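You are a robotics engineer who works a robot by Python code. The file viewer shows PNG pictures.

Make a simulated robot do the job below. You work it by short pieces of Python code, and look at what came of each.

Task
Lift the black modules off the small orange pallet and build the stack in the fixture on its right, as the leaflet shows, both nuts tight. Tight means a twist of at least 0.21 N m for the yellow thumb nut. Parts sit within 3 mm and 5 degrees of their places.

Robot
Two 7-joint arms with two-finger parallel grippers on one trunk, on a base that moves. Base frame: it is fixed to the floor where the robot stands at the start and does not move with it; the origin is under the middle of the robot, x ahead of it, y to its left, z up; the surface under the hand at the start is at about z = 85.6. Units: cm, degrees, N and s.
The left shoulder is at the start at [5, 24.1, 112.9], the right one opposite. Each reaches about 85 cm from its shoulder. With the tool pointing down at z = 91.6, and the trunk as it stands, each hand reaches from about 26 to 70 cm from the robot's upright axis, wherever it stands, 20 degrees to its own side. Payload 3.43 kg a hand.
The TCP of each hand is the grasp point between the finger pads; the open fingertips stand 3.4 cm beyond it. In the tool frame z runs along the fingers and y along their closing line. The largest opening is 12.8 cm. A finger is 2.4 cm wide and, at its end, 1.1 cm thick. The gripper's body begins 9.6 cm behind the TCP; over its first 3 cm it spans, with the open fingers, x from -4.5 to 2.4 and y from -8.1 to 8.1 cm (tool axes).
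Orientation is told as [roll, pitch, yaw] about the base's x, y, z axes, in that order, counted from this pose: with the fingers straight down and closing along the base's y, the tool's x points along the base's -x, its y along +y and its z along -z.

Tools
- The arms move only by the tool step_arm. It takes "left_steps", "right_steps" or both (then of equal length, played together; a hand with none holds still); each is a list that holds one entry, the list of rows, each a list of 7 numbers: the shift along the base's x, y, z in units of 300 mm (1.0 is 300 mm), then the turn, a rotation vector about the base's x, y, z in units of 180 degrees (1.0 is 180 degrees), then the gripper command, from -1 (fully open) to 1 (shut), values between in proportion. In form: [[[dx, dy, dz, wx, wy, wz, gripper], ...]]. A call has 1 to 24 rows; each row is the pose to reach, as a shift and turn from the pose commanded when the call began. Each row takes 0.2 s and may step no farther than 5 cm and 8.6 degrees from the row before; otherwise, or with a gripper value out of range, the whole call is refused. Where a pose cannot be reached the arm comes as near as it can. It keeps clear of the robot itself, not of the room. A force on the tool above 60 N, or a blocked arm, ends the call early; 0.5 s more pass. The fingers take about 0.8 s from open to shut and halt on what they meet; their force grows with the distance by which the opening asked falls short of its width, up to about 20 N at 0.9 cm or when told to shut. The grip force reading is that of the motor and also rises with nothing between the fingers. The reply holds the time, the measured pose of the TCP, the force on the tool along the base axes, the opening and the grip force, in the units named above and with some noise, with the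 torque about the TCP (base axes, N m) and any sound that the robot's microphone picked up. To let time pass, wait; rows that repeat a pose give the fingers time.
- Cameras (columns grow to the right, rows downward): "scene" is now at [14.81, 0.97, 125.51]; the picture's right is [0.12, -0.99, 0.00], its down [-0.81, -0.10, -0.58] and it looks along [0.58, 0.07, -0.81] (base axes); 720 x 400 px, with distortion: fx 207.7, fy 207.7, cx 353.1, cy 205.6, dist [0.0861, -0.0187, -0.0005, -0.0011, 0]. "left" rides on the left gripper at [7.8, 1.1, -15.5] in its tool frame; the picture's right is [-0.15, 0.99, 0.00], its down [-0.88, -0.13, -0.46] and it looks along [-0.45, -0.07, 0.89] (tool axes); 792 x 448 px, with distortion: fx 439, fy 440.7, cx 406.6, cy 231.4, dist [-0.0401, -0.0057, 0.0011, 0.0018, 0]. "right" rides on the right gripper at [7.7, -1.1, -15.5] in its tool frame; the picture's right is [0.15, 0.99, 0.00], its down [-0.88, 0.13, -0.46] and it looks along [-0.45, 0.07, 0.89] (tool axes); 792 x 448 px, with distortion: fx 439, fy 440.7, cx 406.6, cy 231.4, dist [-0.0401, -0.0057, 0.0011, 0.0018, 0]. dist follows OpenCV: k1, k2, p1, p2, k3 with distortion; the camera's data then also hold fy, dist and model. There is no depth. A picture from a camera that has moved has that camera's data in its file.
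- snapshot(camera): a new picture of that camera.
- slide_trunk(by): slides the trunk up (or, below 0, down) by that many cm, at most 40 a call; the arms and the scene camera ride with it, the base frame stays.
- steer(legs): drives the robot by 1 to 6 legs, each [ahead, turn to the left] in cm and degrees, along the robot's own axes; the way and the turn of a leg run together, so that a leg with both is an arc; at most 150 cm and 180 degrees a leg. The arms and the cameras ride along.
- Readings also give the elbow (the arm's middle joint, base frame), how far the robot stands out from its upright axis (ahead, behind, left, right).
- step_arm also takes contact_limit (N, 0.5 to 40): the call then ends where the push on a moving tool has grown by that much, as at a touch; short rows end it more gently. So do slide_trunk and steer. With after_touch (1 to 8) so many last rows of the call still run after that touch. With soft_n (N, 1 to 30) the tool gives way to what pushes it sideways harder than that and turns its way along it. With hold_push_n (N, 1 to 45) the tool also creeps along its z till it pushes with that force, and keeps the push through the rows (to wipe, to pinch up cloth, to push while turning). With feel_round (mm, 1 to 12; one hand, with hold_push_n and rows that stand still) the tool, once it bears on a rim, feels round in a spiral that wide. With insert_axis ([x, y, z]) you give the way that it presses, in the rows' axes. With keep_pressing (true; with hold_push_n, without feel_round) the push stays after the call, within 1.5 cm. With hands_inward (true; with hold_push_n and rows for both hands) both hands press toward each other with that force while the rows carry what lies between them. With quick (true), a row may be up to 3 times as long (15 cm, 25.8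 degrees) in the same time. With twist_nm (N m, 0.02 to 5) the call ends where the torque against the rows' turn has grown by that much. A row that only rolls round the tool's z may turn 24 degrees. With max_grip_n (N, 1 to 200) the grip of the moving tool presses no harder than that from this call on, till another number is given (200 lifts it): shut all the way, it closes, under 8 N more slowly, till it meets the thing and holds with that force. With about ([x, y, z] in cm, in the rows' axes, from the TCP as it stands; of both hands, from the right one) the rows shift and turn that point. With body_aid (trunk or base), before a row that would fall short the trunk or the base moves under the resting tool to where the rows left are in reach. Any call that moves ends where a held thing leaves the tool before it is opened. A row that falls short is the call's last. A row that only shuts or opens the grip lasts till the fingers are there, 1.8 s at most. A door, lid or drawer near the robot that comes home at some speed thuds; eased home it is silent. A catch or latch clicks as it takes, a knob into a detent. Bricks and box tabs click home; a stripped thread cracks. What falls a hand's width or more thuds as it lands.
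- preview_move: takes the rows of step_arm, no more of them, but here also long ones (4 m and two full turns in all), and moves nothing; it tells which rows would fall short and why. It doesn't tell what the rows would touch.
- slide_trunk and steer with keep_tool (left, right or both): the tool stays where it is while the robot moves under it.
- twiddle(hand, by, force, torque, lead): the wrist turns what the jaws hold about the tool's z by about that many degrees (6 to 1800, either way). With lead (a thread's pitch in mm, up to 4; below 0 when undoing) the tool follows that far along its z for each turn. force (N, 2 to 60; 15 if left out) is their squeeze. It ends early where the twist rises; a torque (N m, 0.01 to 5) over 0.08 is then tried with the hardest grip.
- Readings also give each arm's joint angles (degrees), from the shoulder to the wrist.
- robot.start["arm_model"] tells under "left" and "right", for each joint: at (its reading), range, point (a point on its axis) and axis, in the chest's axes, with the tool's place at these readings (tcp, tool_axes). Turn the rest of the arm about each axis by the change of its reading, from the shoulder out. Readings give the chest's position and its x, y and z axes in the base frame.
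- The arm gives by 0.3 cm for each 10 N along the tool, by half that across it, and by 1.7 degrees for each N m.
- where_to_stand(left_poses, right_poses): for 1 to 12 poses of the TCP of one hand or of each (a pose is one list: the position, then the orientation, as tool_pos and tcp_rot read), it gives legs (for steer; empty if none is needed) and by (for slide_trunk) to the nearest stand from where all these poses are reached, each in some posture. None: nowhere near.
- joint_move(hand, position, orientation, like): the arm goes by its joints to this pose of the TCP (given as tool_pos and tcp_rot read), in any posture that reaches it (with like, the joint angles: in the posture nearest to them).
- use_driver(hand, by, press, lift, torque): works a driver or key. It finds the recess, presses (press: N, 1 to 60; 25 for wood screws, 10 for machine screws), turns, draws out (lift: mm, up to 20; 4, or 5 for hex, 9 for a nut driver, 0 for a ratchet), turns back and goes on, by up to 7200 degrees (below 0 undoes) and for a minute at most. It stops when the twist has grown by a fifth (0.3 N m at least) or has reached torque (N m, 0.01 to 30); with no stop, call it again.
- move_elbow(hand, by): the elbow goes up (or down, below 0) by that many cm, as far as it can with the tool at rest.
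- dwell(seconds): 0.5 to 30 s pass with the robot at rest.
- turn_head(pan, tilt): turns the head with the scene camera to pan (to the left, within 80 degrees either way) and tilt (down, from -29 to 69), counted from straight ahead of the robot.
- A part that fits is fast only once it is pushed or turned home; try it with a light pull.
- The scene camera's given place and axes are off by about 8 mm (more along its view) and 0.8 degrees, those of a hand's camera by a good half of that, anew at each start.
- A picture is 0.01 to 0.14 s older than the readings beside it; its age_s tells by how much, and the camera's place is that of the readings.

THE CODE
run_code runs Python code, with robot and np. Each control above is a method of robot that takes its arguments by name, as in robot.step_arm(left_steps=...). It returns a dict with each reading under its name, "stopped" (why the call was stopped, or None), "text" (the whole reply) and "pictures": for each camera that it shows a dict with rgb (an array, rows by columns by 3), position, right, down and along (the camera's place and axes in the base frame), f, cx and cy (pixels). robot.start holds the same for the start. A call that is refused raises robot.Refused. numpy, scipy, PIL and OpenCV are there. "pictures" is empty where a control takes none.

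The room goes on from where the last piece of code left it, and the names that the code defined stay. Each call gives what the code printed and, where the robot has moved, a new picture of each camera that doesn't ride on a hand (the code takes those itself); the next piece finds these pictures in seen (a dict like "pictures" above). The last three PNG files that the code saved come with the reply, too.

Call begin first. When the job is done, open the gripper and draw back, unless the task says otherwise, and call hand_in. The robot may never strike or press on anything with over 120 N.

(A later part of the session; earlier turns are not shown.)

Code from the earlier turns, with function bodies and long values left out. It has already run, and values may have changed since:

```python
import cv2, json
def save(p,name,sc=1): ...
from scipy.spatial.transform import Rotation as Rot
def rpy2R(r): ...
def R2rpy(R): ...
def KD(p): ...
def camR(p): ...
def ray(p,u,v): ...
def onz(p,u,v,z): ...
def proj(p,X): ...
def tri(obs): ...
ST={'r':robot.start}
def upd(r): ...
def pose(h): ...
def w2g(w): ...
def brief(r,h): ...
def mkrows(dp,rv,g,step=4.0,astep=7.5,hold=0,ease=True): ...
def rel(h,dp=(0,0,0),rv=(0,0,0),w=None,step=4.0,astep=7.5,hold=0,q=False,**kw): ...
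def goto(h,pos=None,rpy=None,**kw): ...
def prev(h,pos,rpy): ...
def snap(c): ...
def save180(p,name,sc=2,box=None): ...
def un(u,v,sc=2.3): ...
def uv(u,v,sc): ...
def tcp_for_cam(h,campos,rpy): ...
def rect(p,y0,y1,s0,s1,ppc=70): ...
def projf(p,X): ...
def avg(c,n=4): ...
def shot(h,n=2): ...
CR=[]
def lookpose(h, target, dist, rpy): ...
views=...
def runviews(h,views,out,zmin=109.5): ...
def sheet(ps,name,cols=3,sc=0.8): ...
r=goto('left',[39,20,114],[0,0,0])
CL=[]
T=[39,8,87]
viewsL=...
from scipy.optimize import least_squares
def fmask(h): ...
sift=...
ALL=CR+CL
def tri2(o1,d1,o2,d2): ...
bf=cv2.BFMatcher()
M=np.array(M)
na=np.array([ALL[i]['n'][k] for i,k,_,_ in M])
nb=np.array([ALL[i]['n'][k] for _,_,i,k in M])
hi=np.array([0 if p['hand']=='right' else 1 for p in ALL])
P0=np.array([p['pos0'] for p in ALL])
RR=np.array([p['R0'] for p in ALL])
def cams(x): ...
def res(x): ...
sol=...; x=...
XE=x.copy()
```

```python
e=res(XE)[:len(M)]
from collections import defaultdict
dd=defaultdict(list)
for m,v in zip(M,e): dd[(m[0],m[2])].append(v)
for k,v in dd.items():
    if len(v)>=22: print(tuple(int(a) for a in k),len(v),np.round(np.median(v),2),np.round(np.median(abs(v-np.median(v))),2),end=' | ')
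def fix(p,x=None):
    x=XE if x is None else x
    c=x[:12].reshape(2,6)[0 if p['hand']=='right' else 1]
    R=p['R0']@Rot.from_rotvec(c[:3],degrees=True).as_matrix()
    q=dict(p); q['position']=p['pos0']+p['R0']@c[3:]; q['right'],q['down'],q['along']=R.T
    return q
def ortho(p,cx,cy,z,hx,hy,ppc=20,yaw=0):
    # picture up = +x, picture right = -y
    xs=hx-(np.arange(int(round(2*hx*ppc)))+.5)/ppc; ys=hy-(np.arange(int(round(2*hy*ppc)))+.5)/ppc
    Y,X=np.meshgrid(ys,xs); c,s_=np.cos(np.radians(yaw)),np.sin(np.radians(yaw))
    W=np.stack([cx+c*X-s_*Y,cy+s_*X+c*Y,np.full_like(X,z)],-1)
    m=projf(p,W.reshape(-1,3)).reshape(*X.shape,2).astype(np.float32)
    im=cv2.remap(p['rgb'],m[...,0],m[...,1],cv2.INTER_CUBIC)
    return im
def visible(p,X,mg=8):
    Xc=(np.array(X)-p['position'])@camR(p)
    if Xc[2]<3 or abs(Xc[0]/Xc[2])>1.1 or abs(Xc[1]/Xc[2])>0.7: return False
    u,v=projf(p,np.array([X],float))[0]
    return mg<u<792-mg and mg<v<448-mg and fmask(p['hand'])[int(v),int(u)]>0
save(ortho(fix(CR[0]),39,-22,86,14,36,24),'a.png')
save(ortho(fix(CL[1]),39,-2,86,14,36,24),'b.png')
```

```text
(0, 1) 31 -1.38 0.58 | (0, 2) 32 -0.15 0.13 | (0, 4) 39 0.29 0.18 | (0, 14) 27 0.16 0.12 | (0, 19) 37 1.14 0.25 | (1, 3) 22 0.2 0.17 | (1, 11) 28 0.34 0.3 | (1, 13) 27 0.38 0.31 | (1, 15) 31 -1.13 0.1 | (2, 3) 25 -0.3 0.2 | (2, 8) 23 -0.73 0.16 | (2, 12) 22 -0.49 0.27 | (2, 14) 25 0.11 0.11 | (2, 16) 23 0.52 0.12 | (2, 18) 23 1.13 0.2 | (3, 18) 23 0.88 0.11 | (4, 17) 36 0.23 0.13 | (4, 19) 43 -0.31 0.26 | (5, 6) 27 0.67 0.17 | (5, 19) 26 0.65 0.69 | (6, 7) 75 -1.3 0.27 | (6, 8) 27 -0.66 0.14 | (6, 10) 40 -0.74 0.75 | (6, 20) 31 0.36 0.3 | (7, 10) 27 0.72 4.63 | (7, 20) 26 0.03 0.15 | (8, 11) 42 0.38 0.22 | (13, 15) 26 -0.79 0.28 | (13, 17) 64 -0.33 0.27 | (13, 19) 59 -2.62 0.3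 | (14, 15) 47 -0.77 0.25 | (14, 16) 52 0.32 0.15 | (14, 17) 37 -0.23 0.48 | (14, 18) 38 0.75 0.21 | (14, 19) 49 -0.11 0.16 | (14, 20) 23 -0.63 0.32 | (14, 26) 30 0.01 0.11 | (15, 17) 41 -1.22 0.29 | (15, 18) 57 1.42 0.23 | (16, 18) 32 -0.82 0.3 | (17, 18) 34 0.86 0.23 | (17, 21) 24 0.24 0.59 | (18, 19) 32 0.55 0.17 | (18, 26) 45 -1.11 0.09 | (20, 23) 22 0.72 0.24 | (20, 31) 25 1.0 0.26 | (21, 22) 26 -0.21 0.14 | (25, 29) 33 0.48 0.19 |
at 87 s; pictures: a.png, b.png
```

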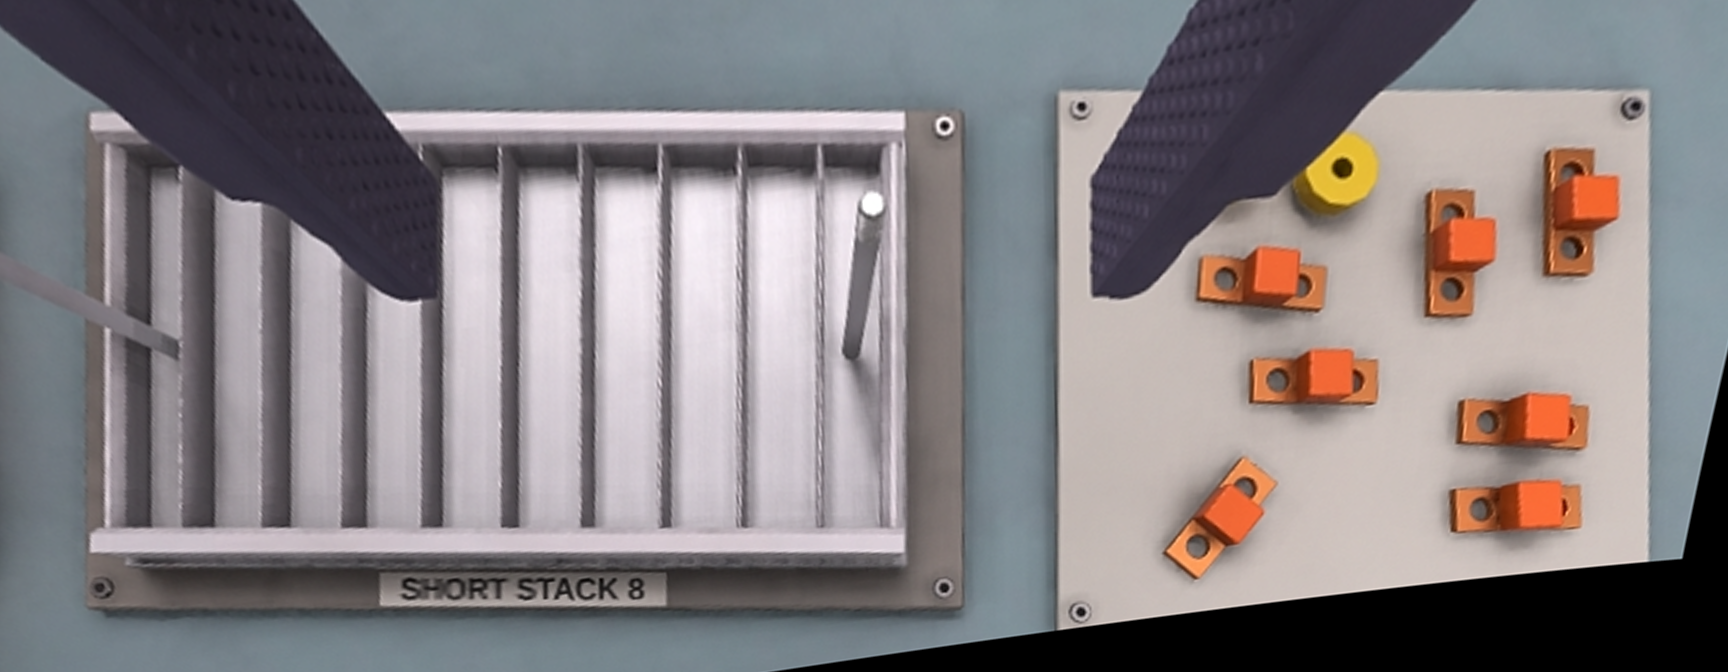

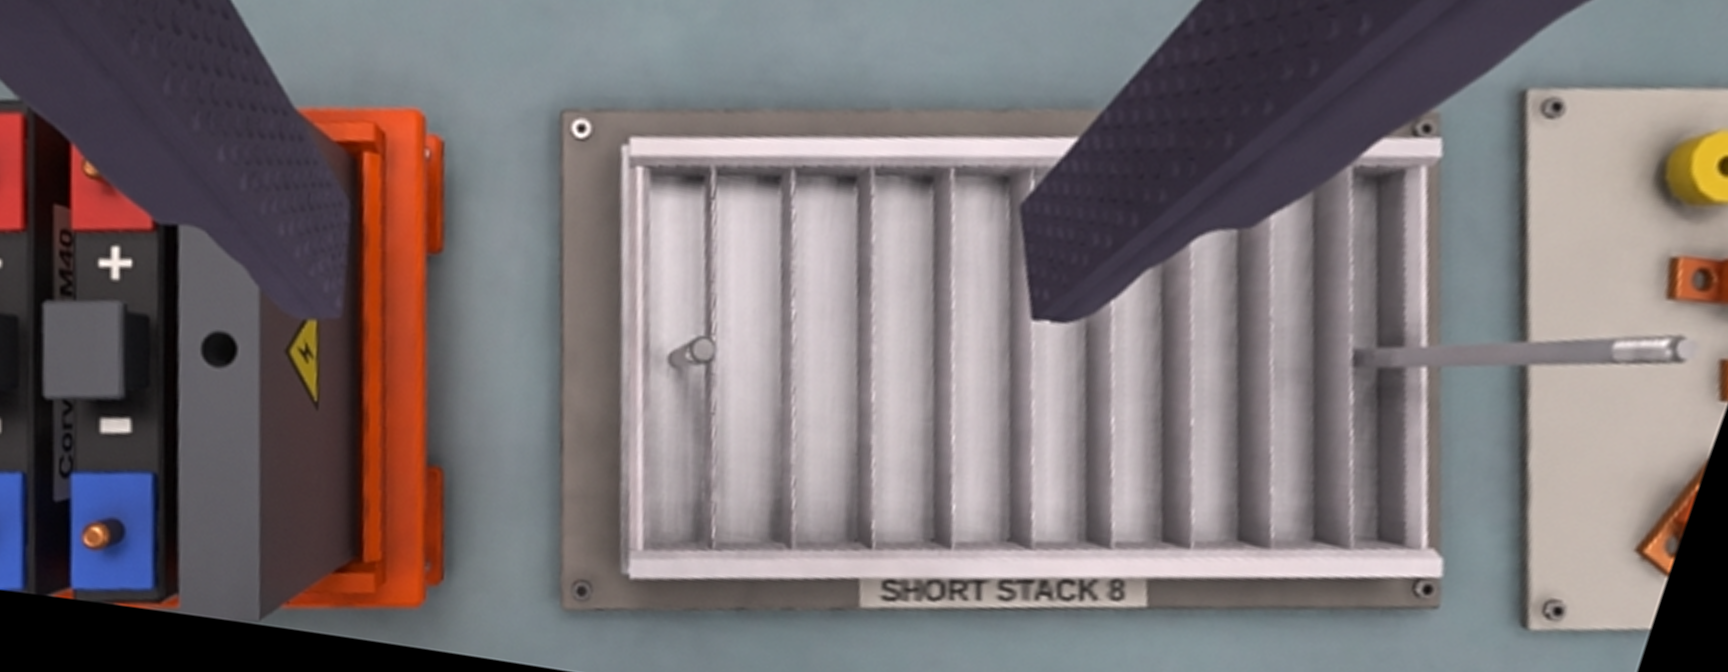

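```python
N=len(ALL)
def cams2(x):
    Pp,Rr=cams(x)
    v=x[18:].reshape(N,6)
    return Pp+v[:,3:],Rot.from_rotvec(v[:,:3],degrees=True).as_matrix()@Rr
def lens(n,k):
    r2=(n[:,:2]**2).sum(1)
    return np.c_[n[:,:2]*(1+k[:,0:1]+k[:,1:2]*r2[:,None]+k[:,2:3]*(r2**2)[:,None]),np.ones(len(n))]
def res2(x,sl=1e-2,sr=0.08,sp=0.06):
    Pp,Rr=cams2(x); k=x[12:18].reshape(2,3)
    d1=np.einsum('nij,nj->ni',Rr[M[:,0]],lens(na,k[hi[M[:,0]]]));d2=np.einsum('nij,nj->ni',Rr[M[:,2]],lens(nb,k[hi[M[:,2]]]))
    b=Pp[M[:,2]]-Pp[M[:,0]]
    l1=np.einsum('nji,nj->ni',Rr[M[:,0]],np.cross(b,d2));l2=np.einsum('nji,nj->ni',Rr[M[:,2]],np.cross(b,d1))
    e=440*(np.cross(b,d2)*d1).sum(1)/np.sqrt((l1[:,:2]**2).sum(1)+(l2[:,:2]**2).sum(1))
    er=np.sign(e)*FS*np.sqrt(np.log1p((e/FS)**2))/0.3
    v=x[18:].reshape(N,6)
    return np.r_[er,x[:12]/0.4,x[12:18]/sl,(v[:,:3]/sr).ravel(),(v[:,3:]/sp).ravel()]
x2=np.r_[XE,np.zeros(6+6*N)]
for sl in (1e-2,1e-5):
  for FS in(1.5,0.4):
    x2=least_squares(res2,x2,kwargs=dict(sl=sl),max_nfev=25).x
  print(x2[:12],x2[12:18]*100,np.median(abs(res2(x2,sl)[:len(M)]))*0.3,(res2(x2,sl)**2).sum())
  print(x2[18:].reshape(N,6).std(0))
print(x2[18:].reshape(N,6))
```

```text
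[ 0.01  0.23 -0.12  0.27  0.23 -1.16  0.03  0.06  0.21  0.16  0.25  0.42] [-0.46 -0.14 -0.06 -0.28  0.02 -0.  ] 0.16844518466830907 6784.733292093387
[0.06 0.04 0.04 0.05 0.06 0.05]
[ 0.02  0.23 -0.11  0.26  0.23 -0.96  0.01  0.08  0.22  0.15  0.24  0.52] [-0. -0. -0. -0.  0.  0.] 0.1692284310012533 6798.6224139324
[0.06 0.04 0.04 0.05 0.06 0.05]
[[-0.01 -0.   -0.05  0.03  0.05  0.16]
 [-0.06  0.01 -0.04 -0.04 -0.07  0.01]
 [-0.03 -0.   -0.03 -0.01  0.04  0.05]
 [ 0.02  0.   -0.05  0.01 -0.02 -0.  ]
 [ 0.05  0.    0.04 -0.    0.06  0.02]
 [-0.01 -0.    0.02 -0.04 -0.03 -0.02]
 [ 0.02  0.02  0.02 -0.03  0.06 -0.09]
 [ 0.01 -0.02  0.04 -0.04 -0.01  0.03]
 [ 0.01 -0.01  0.03  0.06 -0.07 -0.03]
 [ 0.01  0.    0.03  0.05 -0.07  0.  ]
 [-0.12 -0.02 -0.05  0.03 -0.11  0.  ]
 [-0.01 -0.05  0.02  0.04 -0.03 -0.01]
 [ 0.04  0.07 -0.02 -0.01  0.02 -0.03]
 [-0.02  0.03  0.05 -0.06 -0.18 -0.07]
 [ 0.03  0.03  0.02  0.06  0.04  0.07]
 [-0.08 -0.04  0.09  0.06  0.   -0.01]
 [ 0.05 -0.01 -0.04 -0.02  0.09 -0.02]
 [ 0.13  0.02  0.01  0.02 -0.03  0.11]
 [-0.01 -0.05 -0.02 -0.13 -0.   -0.02]
 [ 0.02 -0.02 -0.06 -0.03  0.15  0.03]
 [-0.08 -0.07 -0.03 -0.03  0.01  0.02]
 [ 0.08  0.02 -0.01  0.04  0.1  -0.1 ]
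 [ 0.09  0.07 -0.02 -0.02  0.03 -0.04]
 [ 0.05 -0.04  0.04  0.1   0.04  0.03]
 [-0.07  0.04  0.07 -0.02 -0.07  0.02]
 [-0.11 -0.11 -0.03  0.04  0.01  0.02]
 [-0.02  0.03  0.04  0.08 -0.02 -0.07]
 [-0.05 -0.    0.   -0.03 -0.04 -0.  ]
 [ 0.03 -0.   -0.   -0.03 -0.02 -0.04]
 [ 0.03 -0.03  0.01 -0.02  0.04  0.02]
 [ 0.12 -0.06  0.03 -0.03  0.05 -0.02]
 [ 0.    0.06 -0.05 -0.06 -0.03 -0.  ]]
at 87 s; pictures: none, as the robot has not moved
```

```python
XE=x2[:12].copy()
Pp,Rr=cams2(x2)
V=[]
for p,a,b in zip(ALL,Pp,Rr):
    q=dict(p);q['position']=a;q['right'],q['down'],q['along']=b.T;V.append(q)
FM={h:fmask(h) for h in('left','right')}
def orthom(p,cx,cy,z,hx,hy,ppc=20,yaw=0,mask=True):
    xs=hx-(np.arange(int(round(2*hx*ppc)))+.5)/ppc; ys=hy-(np.arange(int(round(2*hy*ppc)))+.5)/ppc
    Y,X=np.meshgrid(ys,xs); c,s_=np.cos(np.radians(yaw)),np.sin(np.radians(yaw))
    W=np.stack([cx+c*X-s_*Y,cy+s_*X+c*Y,np.full_like(X,z)],-1).reshape(-1,3)
    Xc=(W-p['position'])@camR(p)
    m=projf(p,W); bad=(Xc[:,2]<3)|(np.hypot(Xc[:,0],Xc[:,1])>1.3*Xc[:,2]); m[bad]=-100
    m=m.reshape(*X.shape,2).astype(np.float32)
    im=cv2.remap(p['rgb'],m[...,0],m[...,1],cv2.INTER_CUBIC).astype(np.float32)
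    ok=cv2.remap(p.get('mask',FM[p['hand']]) if mask else np.full((448,792),255,np.uint8),m[...,0],m[...,1],cv2.INTER_NEAREST)>0
    im[~ok]=np.nan
    return im
import warnings; warnings.filterwarnings('ignore')
def medortho(vs,*a,**k):
    st=np.array([orthom(p,*a,**k) for p in vs])
    return np.nan_to_num(np.nanmedian(st,0)).clip(0,255).astype(np.uint8)
def sweep(vs,cx,cy,zs,hx=1,hy=1):
    out=[]
    vs=[p for p in vs if not any(np.isnan(orthom(p,cx,cy,z,hx,hy,6)).any() for z in (zs[0],zs[-1]))]
    for z in zs:
        st=np.array([orthom(p,cx,cy,z,hx,hy,14) for p in vs]).reshape(len(vs),-1,3)
        st=np.nan_to_num(st-np.nanmean(st,1,keepdims=True)).reshape(len(vs),-1); st/=np.linalg.norm(st,axis=1,keepdims=True)+1e-6
        C=st@st.T; out.append((C.sum()-len(vs))/(len(vs)*(len(vs)-1)))
    i=int(np.argmax(out)); return round(zs[i],2),round(out[i],2),len(vs)
print('screw',sweep(V,47.7,-25.3,np.arange(84,88,0.1),0.6,0.6))
print('mat screw',sweep(V,48.5,-31,np.arange(84,88,0.1),0.6,0.6))
print('label',sweep(V,28.4,-8,np.arange(84,88,0.1),0.5,3))
print('plate hole',sweep(V,38.2,18.6,np.arange(98,104,0.1),0.8,0.8))
print('plus',sweep(V,40.7,21.8,np.arange(96,104,0.1),0.8,0.8))
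print('nut',sweep(V,45.5,-37.8,np.arange(85,90,0.1),0.8,0.8))
print('rod',sweep(V,38,-21.3,np.arange(99,104,0.1),0.4,0.4))
print('rod',sweep(V,38,5.2,np.arange(99,104,0.1),0.4,0.4))
save(medortho(V,38.3,34,99.5,10,20,40),'a.png')
save(medortho(V,38.3,-8,89,10,20,40),'b.png')
```

```text
screw (np.float64(86.3), np.float32(0.63), 14)
mat screw (np.float64(85.8), np.float32(0.73), 10)
label (np.float64(86.0), np.float32(0.78), 18)
plate hole (np.float64(101.1), np.float32(0.95), 7)
plus (np.float64(99.0), np.float32(0.92), 5)
nut (np.float64(87.1), np.float32(0.87), 8)
rod (np.float64(100.7), np.float32(0.68), 12)
rod (np.float64(100.2), np.float32(0.11), 14)
at 87 s; pictures: a.png, b.png
```

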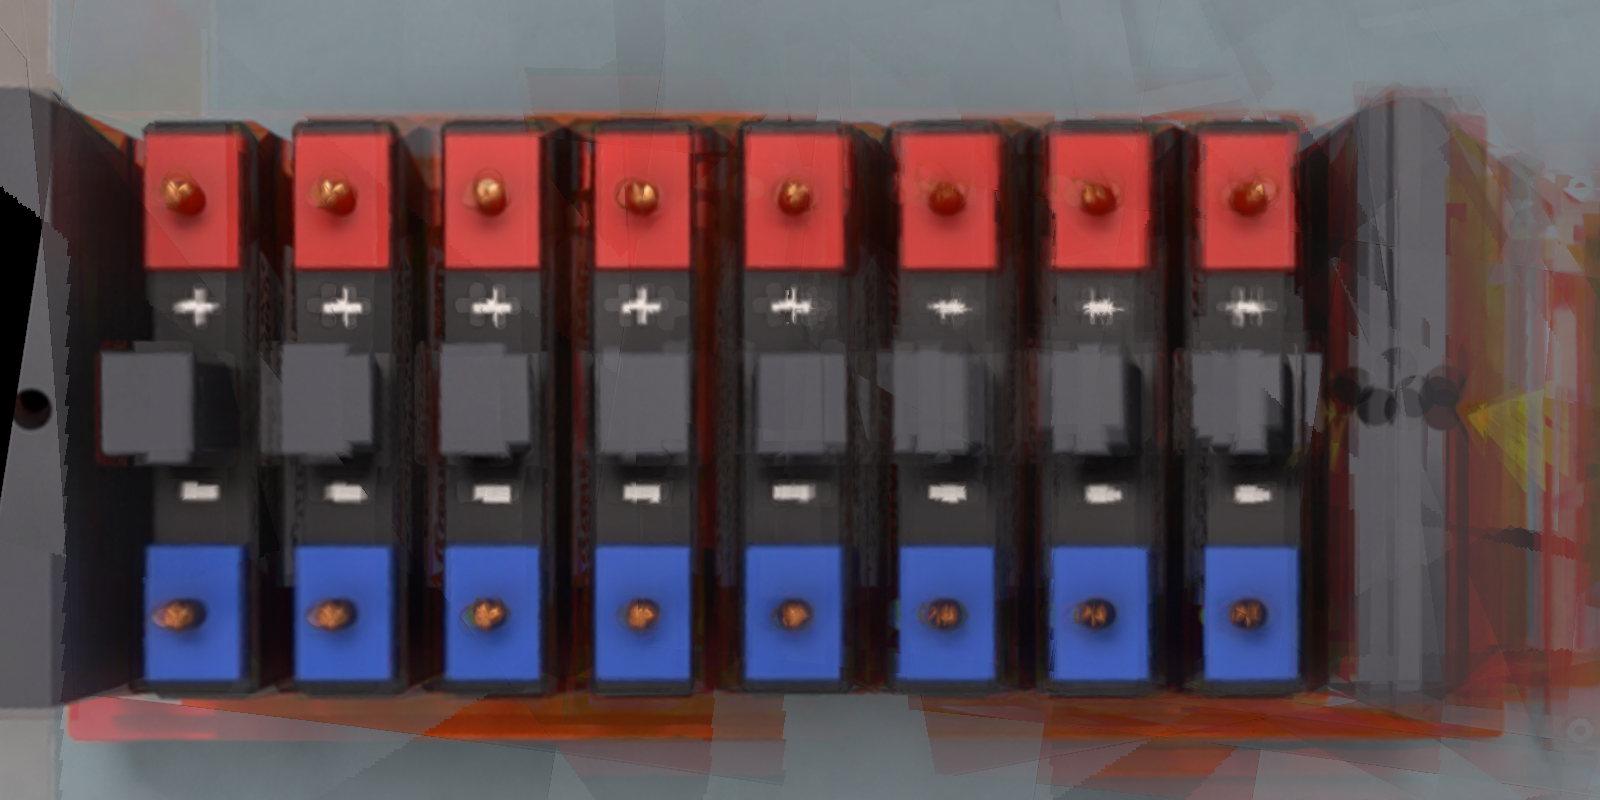

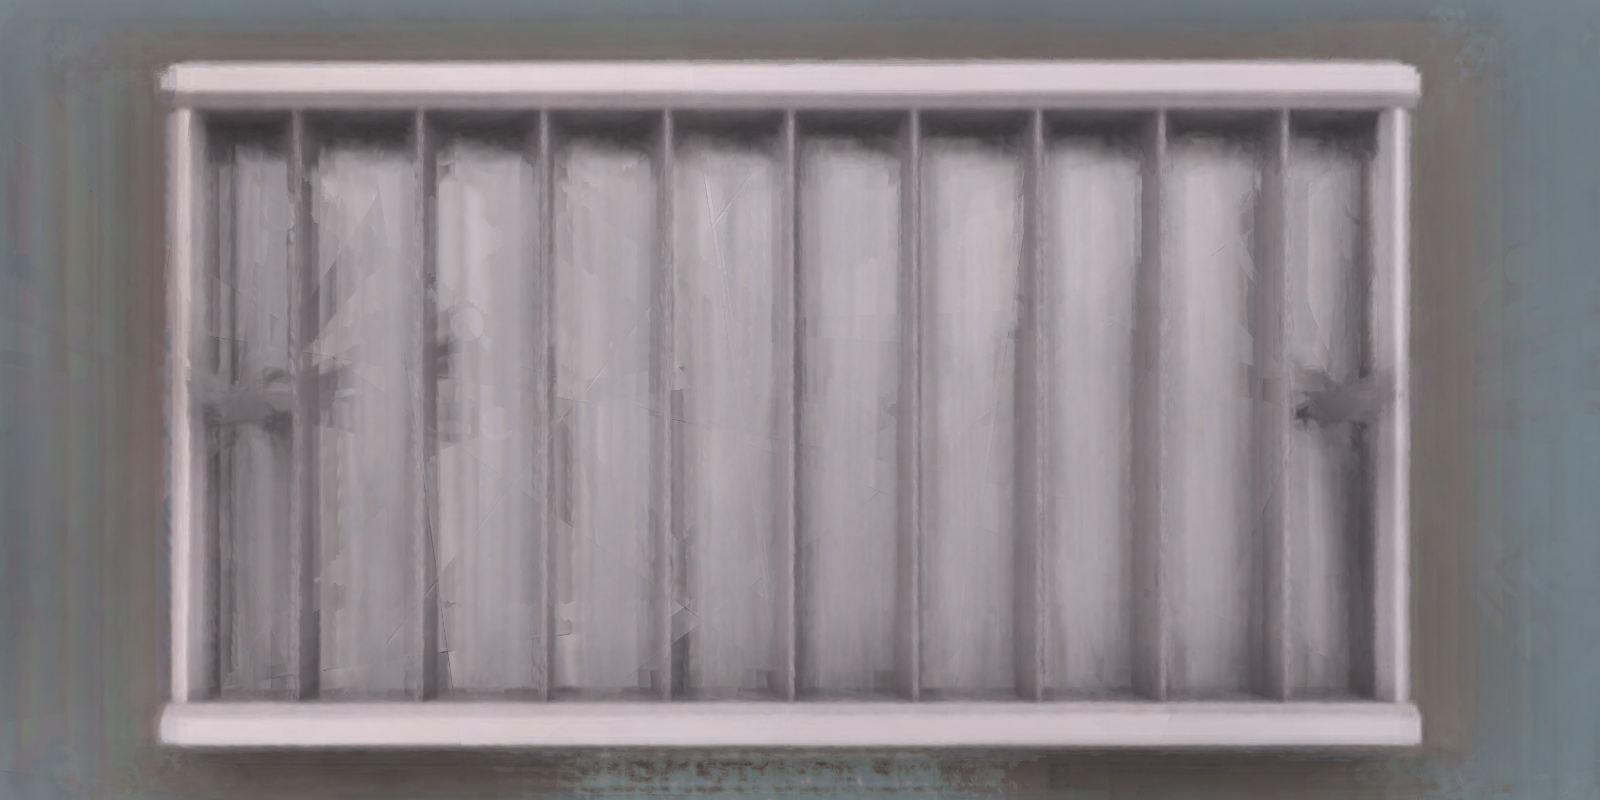

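```python
VL=V[len(CR):];VR=V[:len(CR)]
print('rod',sweep(V,38.2,-21.45,np.arange(99,104,0.1),0.5,0.5))
print('rod',sweep(V,38.2,5.87,np.arange(99,104,0.1),0.5,0.5))
print('plate hole',sweep(V,38.2,19.1,np.arange(98,104,0.1),0.8,0.8))
print('plate hole2',sweep(V,38.2,52.7,np.arange(100,102,0.1),0.6,0.6))
for y in (22.8,30.4,38,45.4): print('plus',sweep(V,40.65,y,np.arange(98,100,0.05),0.6,0.6))
rows=[]
for y in (5.87,-21.45):
    rows.append(np.hstack([medortho(V,38.2,y,z,1,1,100) for z in np.arange(100.2,102.3,0.3)]))
rows.append(np.hstack([medortho(V,38.2,19.1,z,1,1,100) for z in np.arange(100.2,102.3,0.3)]))
save(np.vstack(rows),'a.png')
save(np.vstack([medortho(VL,38.3,35.5,z,2.5,20,40) for z in (100.6,101.1,101.6,102.1)]),'b.png')
save(CL[9]['rgb'],'c.png',2)
```

```text
rod (np.float64(100.7), np.float32(0.54), 12)
rod (np.float64(100.7), np.float32(0.57), 14)
plate hole (np.float64(101.1), np.float32(0.97), 7)
plate hole2 (np.float64(100.2), np.float32(nan), 1)
plus (np.float64(99.05), np.float32(0.91), 8)
plus (np.float64(99.0), np.float32(0.85), 12)
plus (np.float64(98.9), np.float32(0.81), 4)
plus (np.float64(98.9), np.float32(0.86), 5)
at 87 s; pictures: a.png, b.png, c.png
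```

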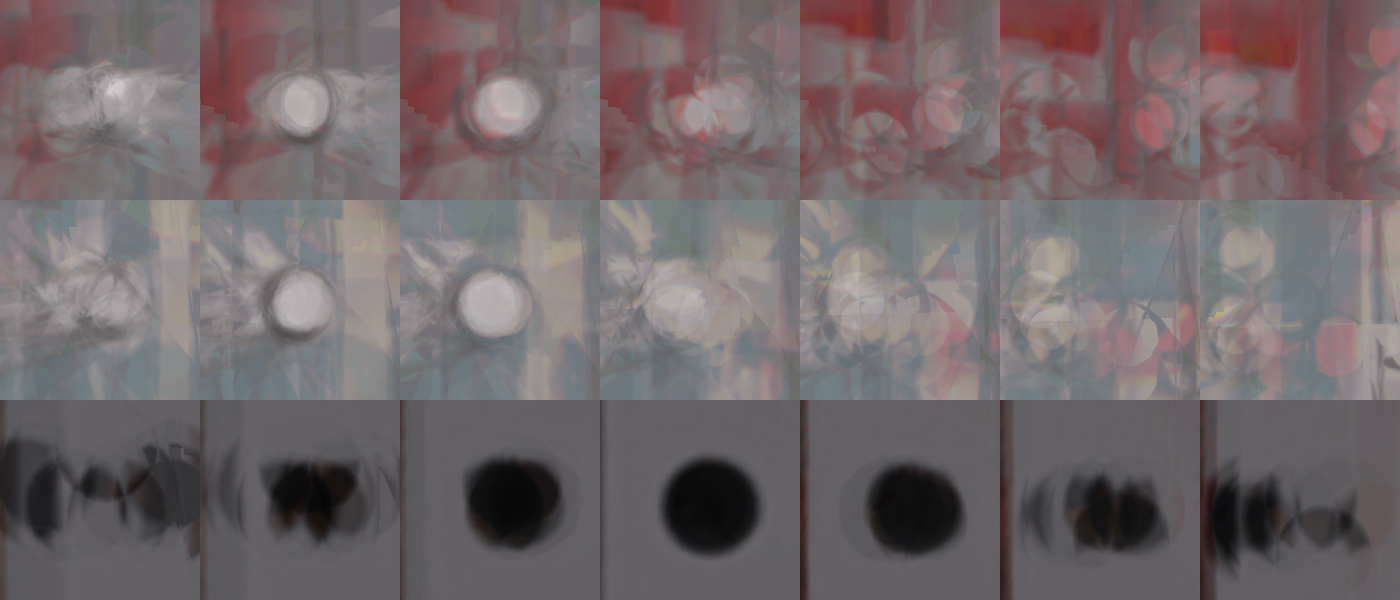

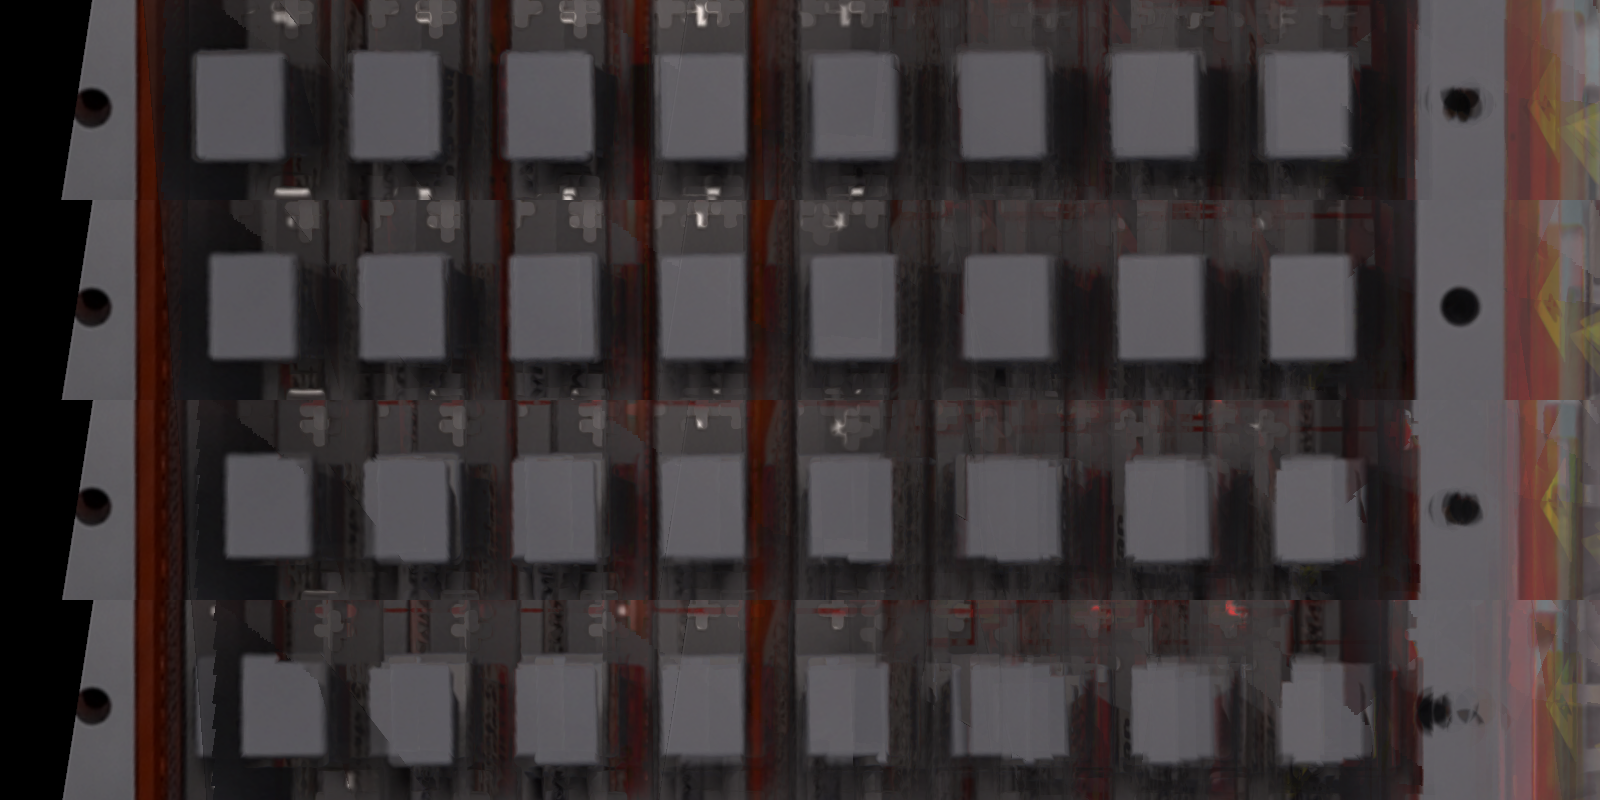

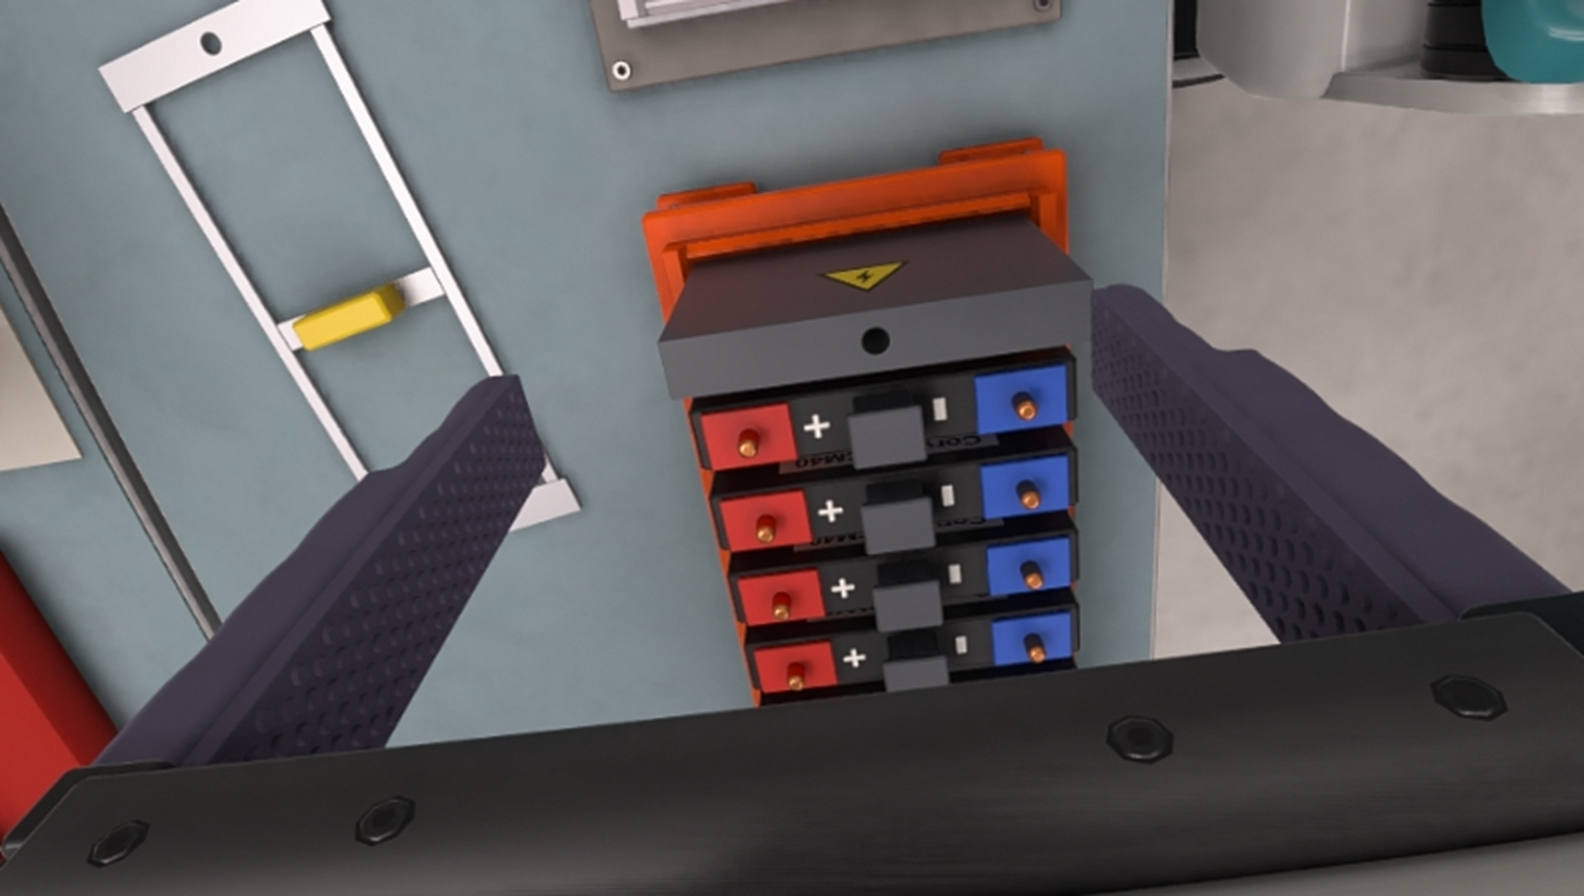

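```python
def toolcam(h):
    ps=CR if h=='right' else CL
    cs=[];Rs=[]
    for p in ps:
        q=fix(p); cs.append(p['tR'].T@(q['position']-p['tp'])); Rs.append(p['tR'].T@camR(q))
    return np.mean(cs,0),Rot.from_matrix(np.array(Rs)).mean().as_matrix()
TC={h:toolcam(h) for h in('left','right')}
print(TC)
def intool(p):
    c,R=TC[p['hand']]; q=dict(p); q['position']=c; q['right'],q['down'],q['along']=R.T; return q
def plane(p,o,a,b,ra,rb,ppc=50,grid=1,gain=1):
    # columns along a (range ra), rows along b (range rb)
    A,B=np.meshgrid(np.linspace(*ra,int(abs(ra[1]-ra[0])*ppc)+1),np.linspace(*rb,int(abs(rb[1]-rb[0])*ppc)+1))
    W=np.array(o,float)+A[...,None]*np.array(a,float)+B[...,None]*np.array(b,float)
    m=projf(p,W.reshape(-1,3)).reshape(*A.shape,2).astype(np.float32)
    im=(cv2.remap(p['rgb'],m[...,0],m[...,1],cv2.INTER_CUBIC)*float(gain)).clip(0,255).astype(np.uint8)
    if grid:
        for v in np.arange(np.ceil(min(ra)/grid)*grid,max(ra)+1e-6,grid):
            u=int(round(abs(v-ra[0])*ppc)); im[::4,min(u,im.shape[1]-1)]=(0,255,0); cv2.putText(im,'%g'%round(v,2),(u+2,12),0,0.4,(255,255,0))
        for v in np.arange(np.ceil(min(rb)/grid)*grid,max(rb)+1e-6,grid):
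            u=int(round(abs(v-rb[0])*ppc)); im[min(u,im.shape[0]-1),::4]=(0,255,0); cv2.putText(im,'%g'%round(v,2),(2,u-2),0,0.4,(255,255,0))
    return im
save(np.vstack([plane(intool(p),[1.2,0,0],[0,1,0],[0,0,1],(-10,10),(-4,5),70,gain=1.6) for p in(CL[17],CR[5])]),'a.png')
```

```text
{'left': (array([  7.3 ,   1.23, -15.1 ]), array([[-0.15, -0.88, -0.45],
       [ 0.99, -0.13, -0.07],
       [-0.  , -0.46,  0.89]])), 'right': (array([  8.1 ,  -0.85, -16.38]), array([[ 0.15, -0.88, -0.45],
       [ 0.99,  0.13,  0.07],
       [-0.  , -0.45,  0.89]]))}
at 87 s; pictures: a.png
```

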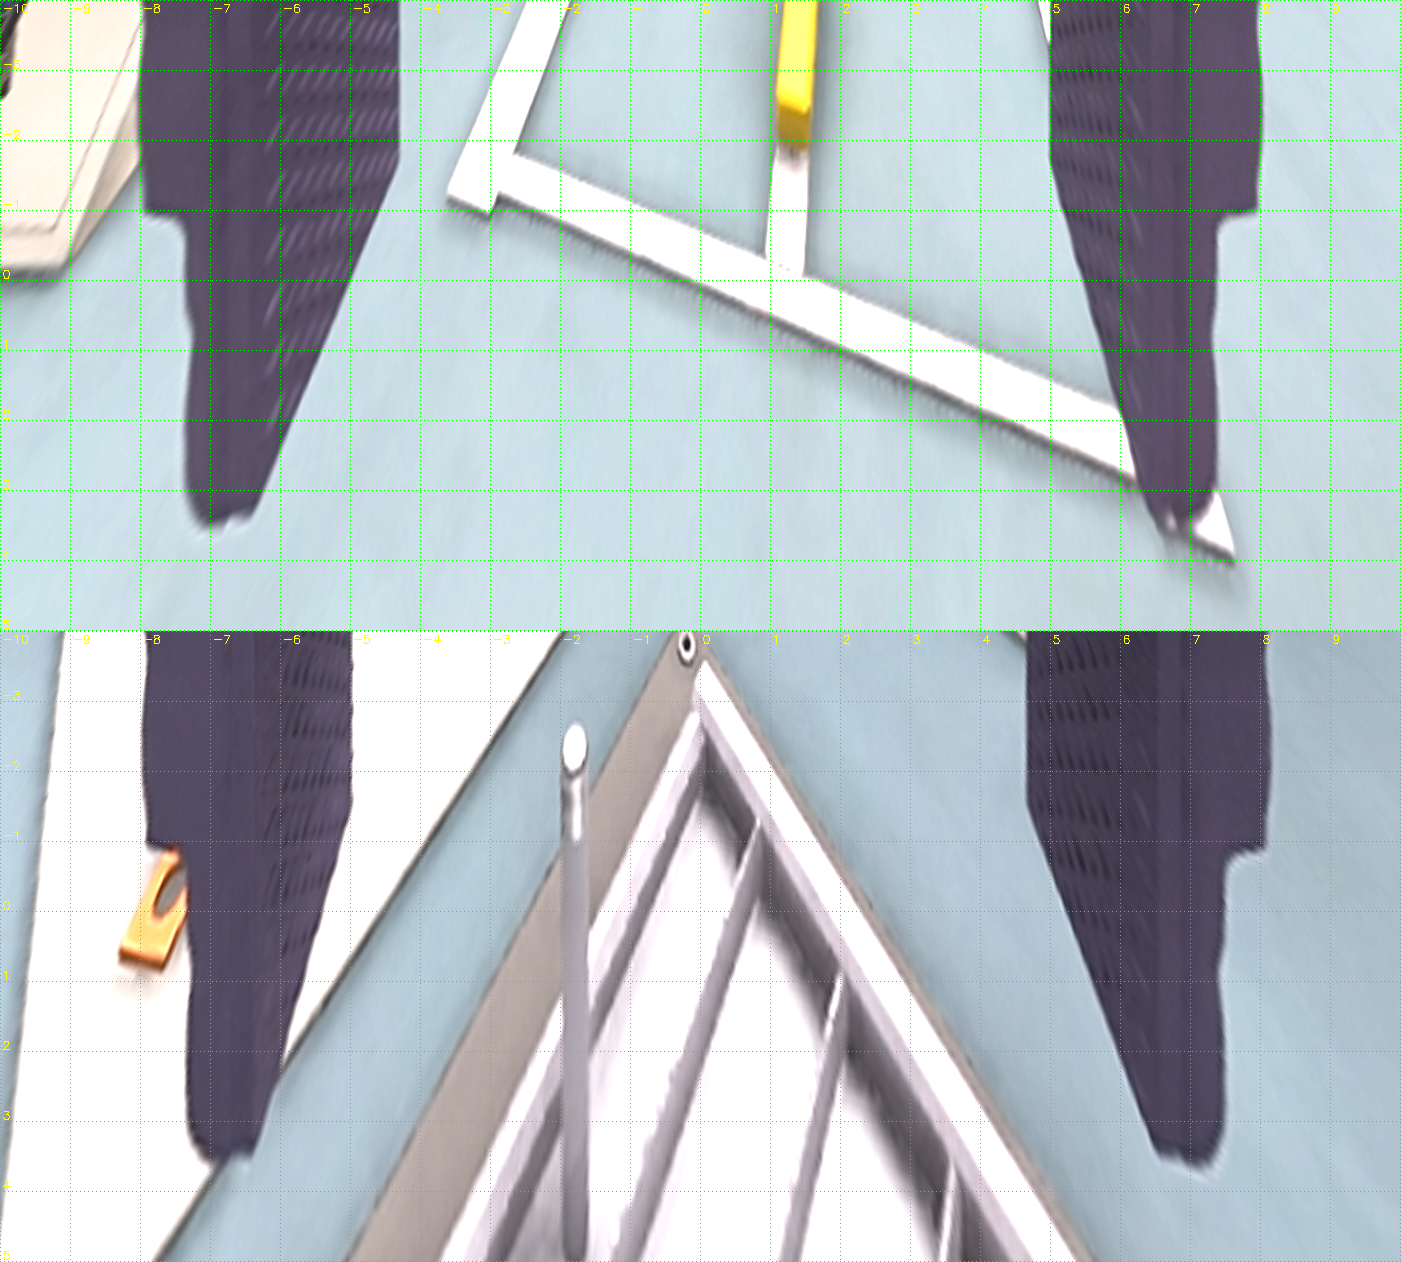

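```python
def toolpose(h):
    # precise tool pose from the camera data of a snapshot
    p=snap(h); c0,Rc=TC0[h]
    R=camR(p)@Rc.T
    return p['position']-R@c0,R
TC0={}
for h,ps in(('right',CR),('left',CL)):
    TC0[h]=(np.mean([p['tR'].T@(p['pos0']-p['tp']) for p in ps],0),Rot.from_matrix(np.array([p['tR'].T@p['R0'] for p in ps])).mean().as_matrix())
def fine(h,pos,rpy,tol=0.04,atol=0.15,it=4,v=False,**kw):
    for i in range(it+1):
        p,R=pose(h)
        dp=np.array(pos,float)-p; rv=Rot.from_matrix(rpy2R(rpy)@R.T).as_rotvec(degrees=True)
        if v: print('  err',dp,rv)
        if (abs(dp).max()<tol and abs(rv).max()<atol) or i==it: break
        r=rel(h,dp,rv,q=True,hold=1,**kw)
        if r['stopped']: break
    brief(ST['r'],h)
    return ST['r']
def look(h,n=2): return fix(shot(h,n))
goto('left',[38.14,18.97,110],[0,0,0],w=2.8,hold=3)
fine('left',[38.14,18.97,105.3],[0,0,0],v=True)
P=look('left')
save(P,'a.png',2)
save(plane(P,[0,0,101.1],[0,-1,0],[1,0,0],(-25,-13),(47,29),50,gain=1.3),'b.png')
for y in(-21.4,5.8): prev('left',[38.2,y,117],[0,0,0])
```

```text
left t 88.6 pos [38.09, 18.83, 109.72] rot [0.1, -0.4, 0.0] F [0.3, 0.0, 0.4] T [0.0, -0.03, 0.03] w 2.79 gf 0.1 stop: None {'left_mean force': [-0.37, -0.04, -0.15], 'right_mean force': [-0.05, 0.02, 0.25]}
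  err [ 0.05  0.14 -4.42] [-0.1  0.4 -0. ]
  err [-0.15 -0.11 -0.2 ] [-0.1 -0.2  0. ]
  err [0.11 0.03 0.13] [-0.1 -0.1  0. ]
  err [-0.11  0.01 -0.13] [-0.1 -0.2  0. ]
  err [ 0.07 -0.04 -0.13] [ 0.3  0.4 -0.1]
left t 91.0 pos [38.07, 19.01, 105.43] rot [-0.3, -0.4, 0.1] F [0.1, 0.3, -0.8] T [-0.02, 0.0, 0.02] w 2.79 gf 0.1 stop: None 
left hand would fall short: row 1 (row 1: the arm would meet the robot's body; short by 8.2 cm and 0.0 degrees; no clear posture reaches the last pose from here; it does with the tool turned by [-30.0, 0.0, 0.0] degrees about the base axes; with body_aid the robot looks for a place from which the rows are in reach)
every row is in reach
at 92 s; pictures: scene, a.png, b.png
```

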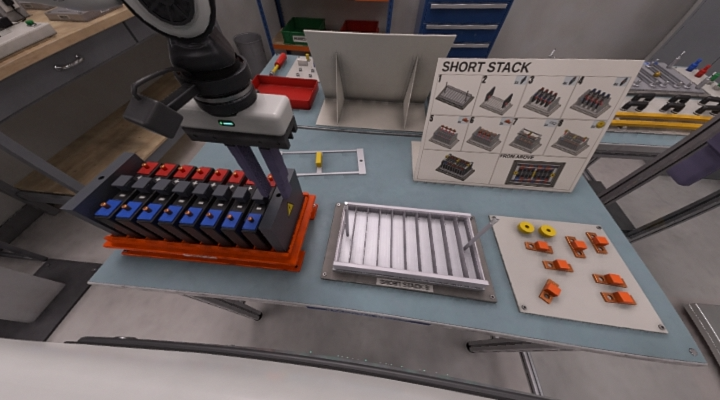

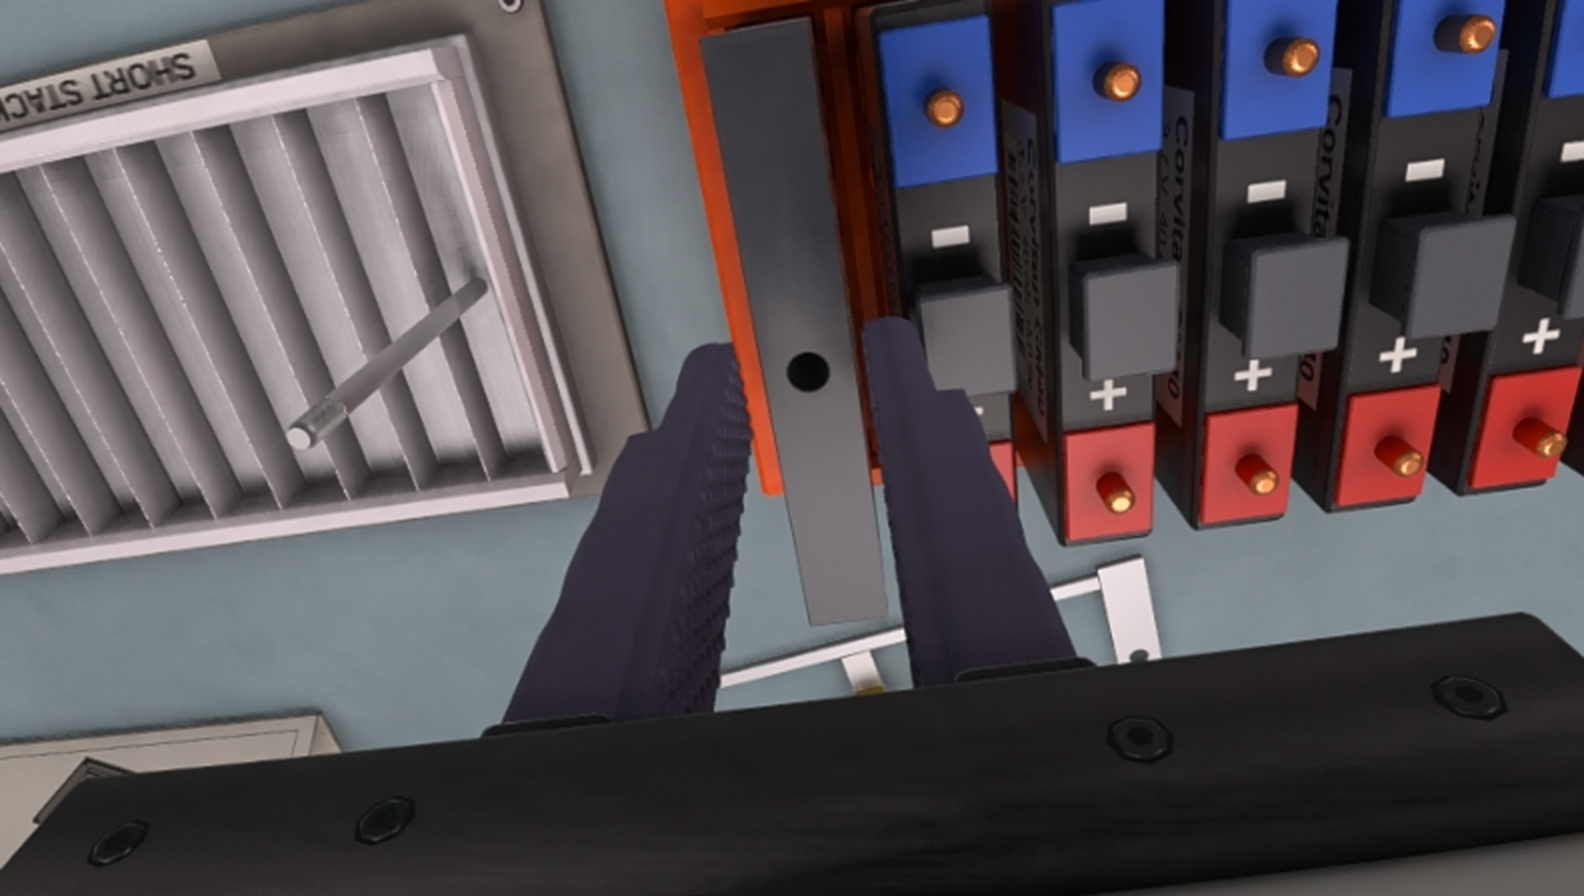

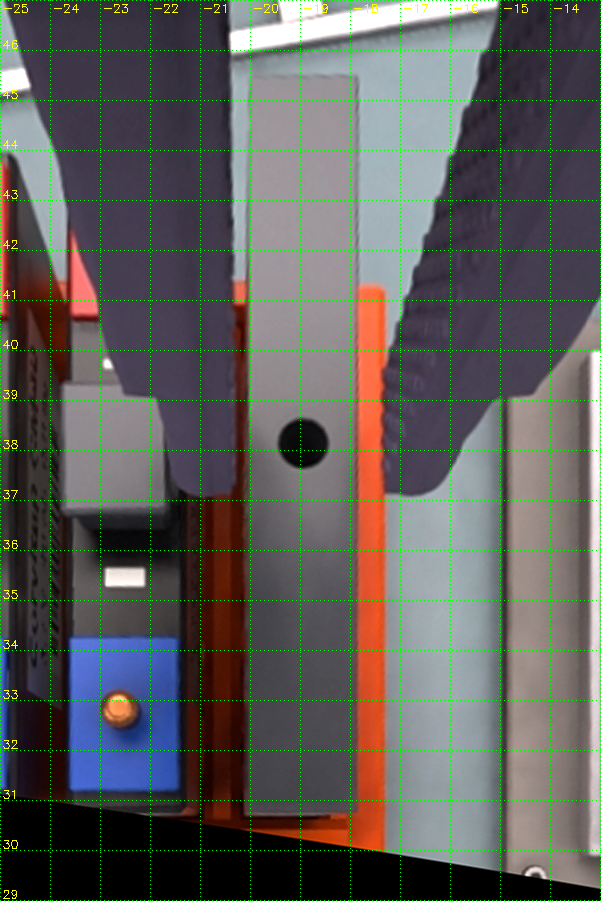

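```python
goto('left',[38.14,18.97,112],[0,0,0])
poses=[[38.1,53.2,102.6,0,0,0],[38.1,53.2,118,0,0,0],[38.2,-21.4,117,0,0,0],[38.2,-21.4,100,0,0,0],[38.2,-18.6,114,0,0,90],[38.2,-18.6,114,0,0,-90],[38.2,-18.6,100,0,0,90],[38.1,49.3,102,0,0,90],[38.1,49.3,115,0,0,-90]]
print(robot.where_to_stand(left_poses=poses)['text'])
for y in(-10,-13,-16,-19):
    for z in (113,100): print(y,z,end=' ');prev('left',[38.2,y,z],[0,0,0])
r=upd(robot.turn_head(pan=0,tilt=69)); 
Sd=snap('scene'); save(Sd,'a.png',2.4)
sheet([CL[16],CL[7],CR[8],CR[9]],'b.png',2,1)
```

```text
left t 92.3 pos [38.17, 18.97, 111.79] rot [0.0, -0.1, 0.0] F [-1.1, 0.4, -0.2] T [0.03, -0.01, -0.01] w 2.79 gf 0.0 stop: None 
legs: [[0.0, -45.0], [10.61, 0.0], [0.0, 45.0]]
by: 0.0
-10 113 every row is in reach
-10 100 every row is in reach
-13 113 every row is in reach
-13 100 every row is in reach
-16 113 left hand would fall short: row 1 (row 1: the arm would meet the robot's body; short by 2.5 cm and 0.0 degrees; no clear posture reaches the last pose from here; it does with the tool turned by [-15.0, 0.0, 0.0] degrees about the base axes; with body_aid the robot looks for a place from which the rows are in reach)
-16 100 every row is in reach
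-19 113 left hand would fall short: row 1 (row 1: the arm would meet the robot's body; short by 3.6 cm and 0.0 degrees; no clear posture reaches the last pose from here; it does with the tool turned by [-15.0, 0.0, 0.0] degrees about the base axes; with body_aid the robot looks for a place from which the rows are in reach)
-19 100 left hand would fall short: row 1 (row 1: the arm would meet the robot's body; short by 2.5 cm and 0.0 degrees; no clear posture reaches the last pose from here; it does with the tool turned by [-15.0, 0.0, 0.0] degrees about the base axes; with body_aid the robot looks for a place from which the rows are in reach)
at 93 s; pictures: scene, a.png, b.png
```

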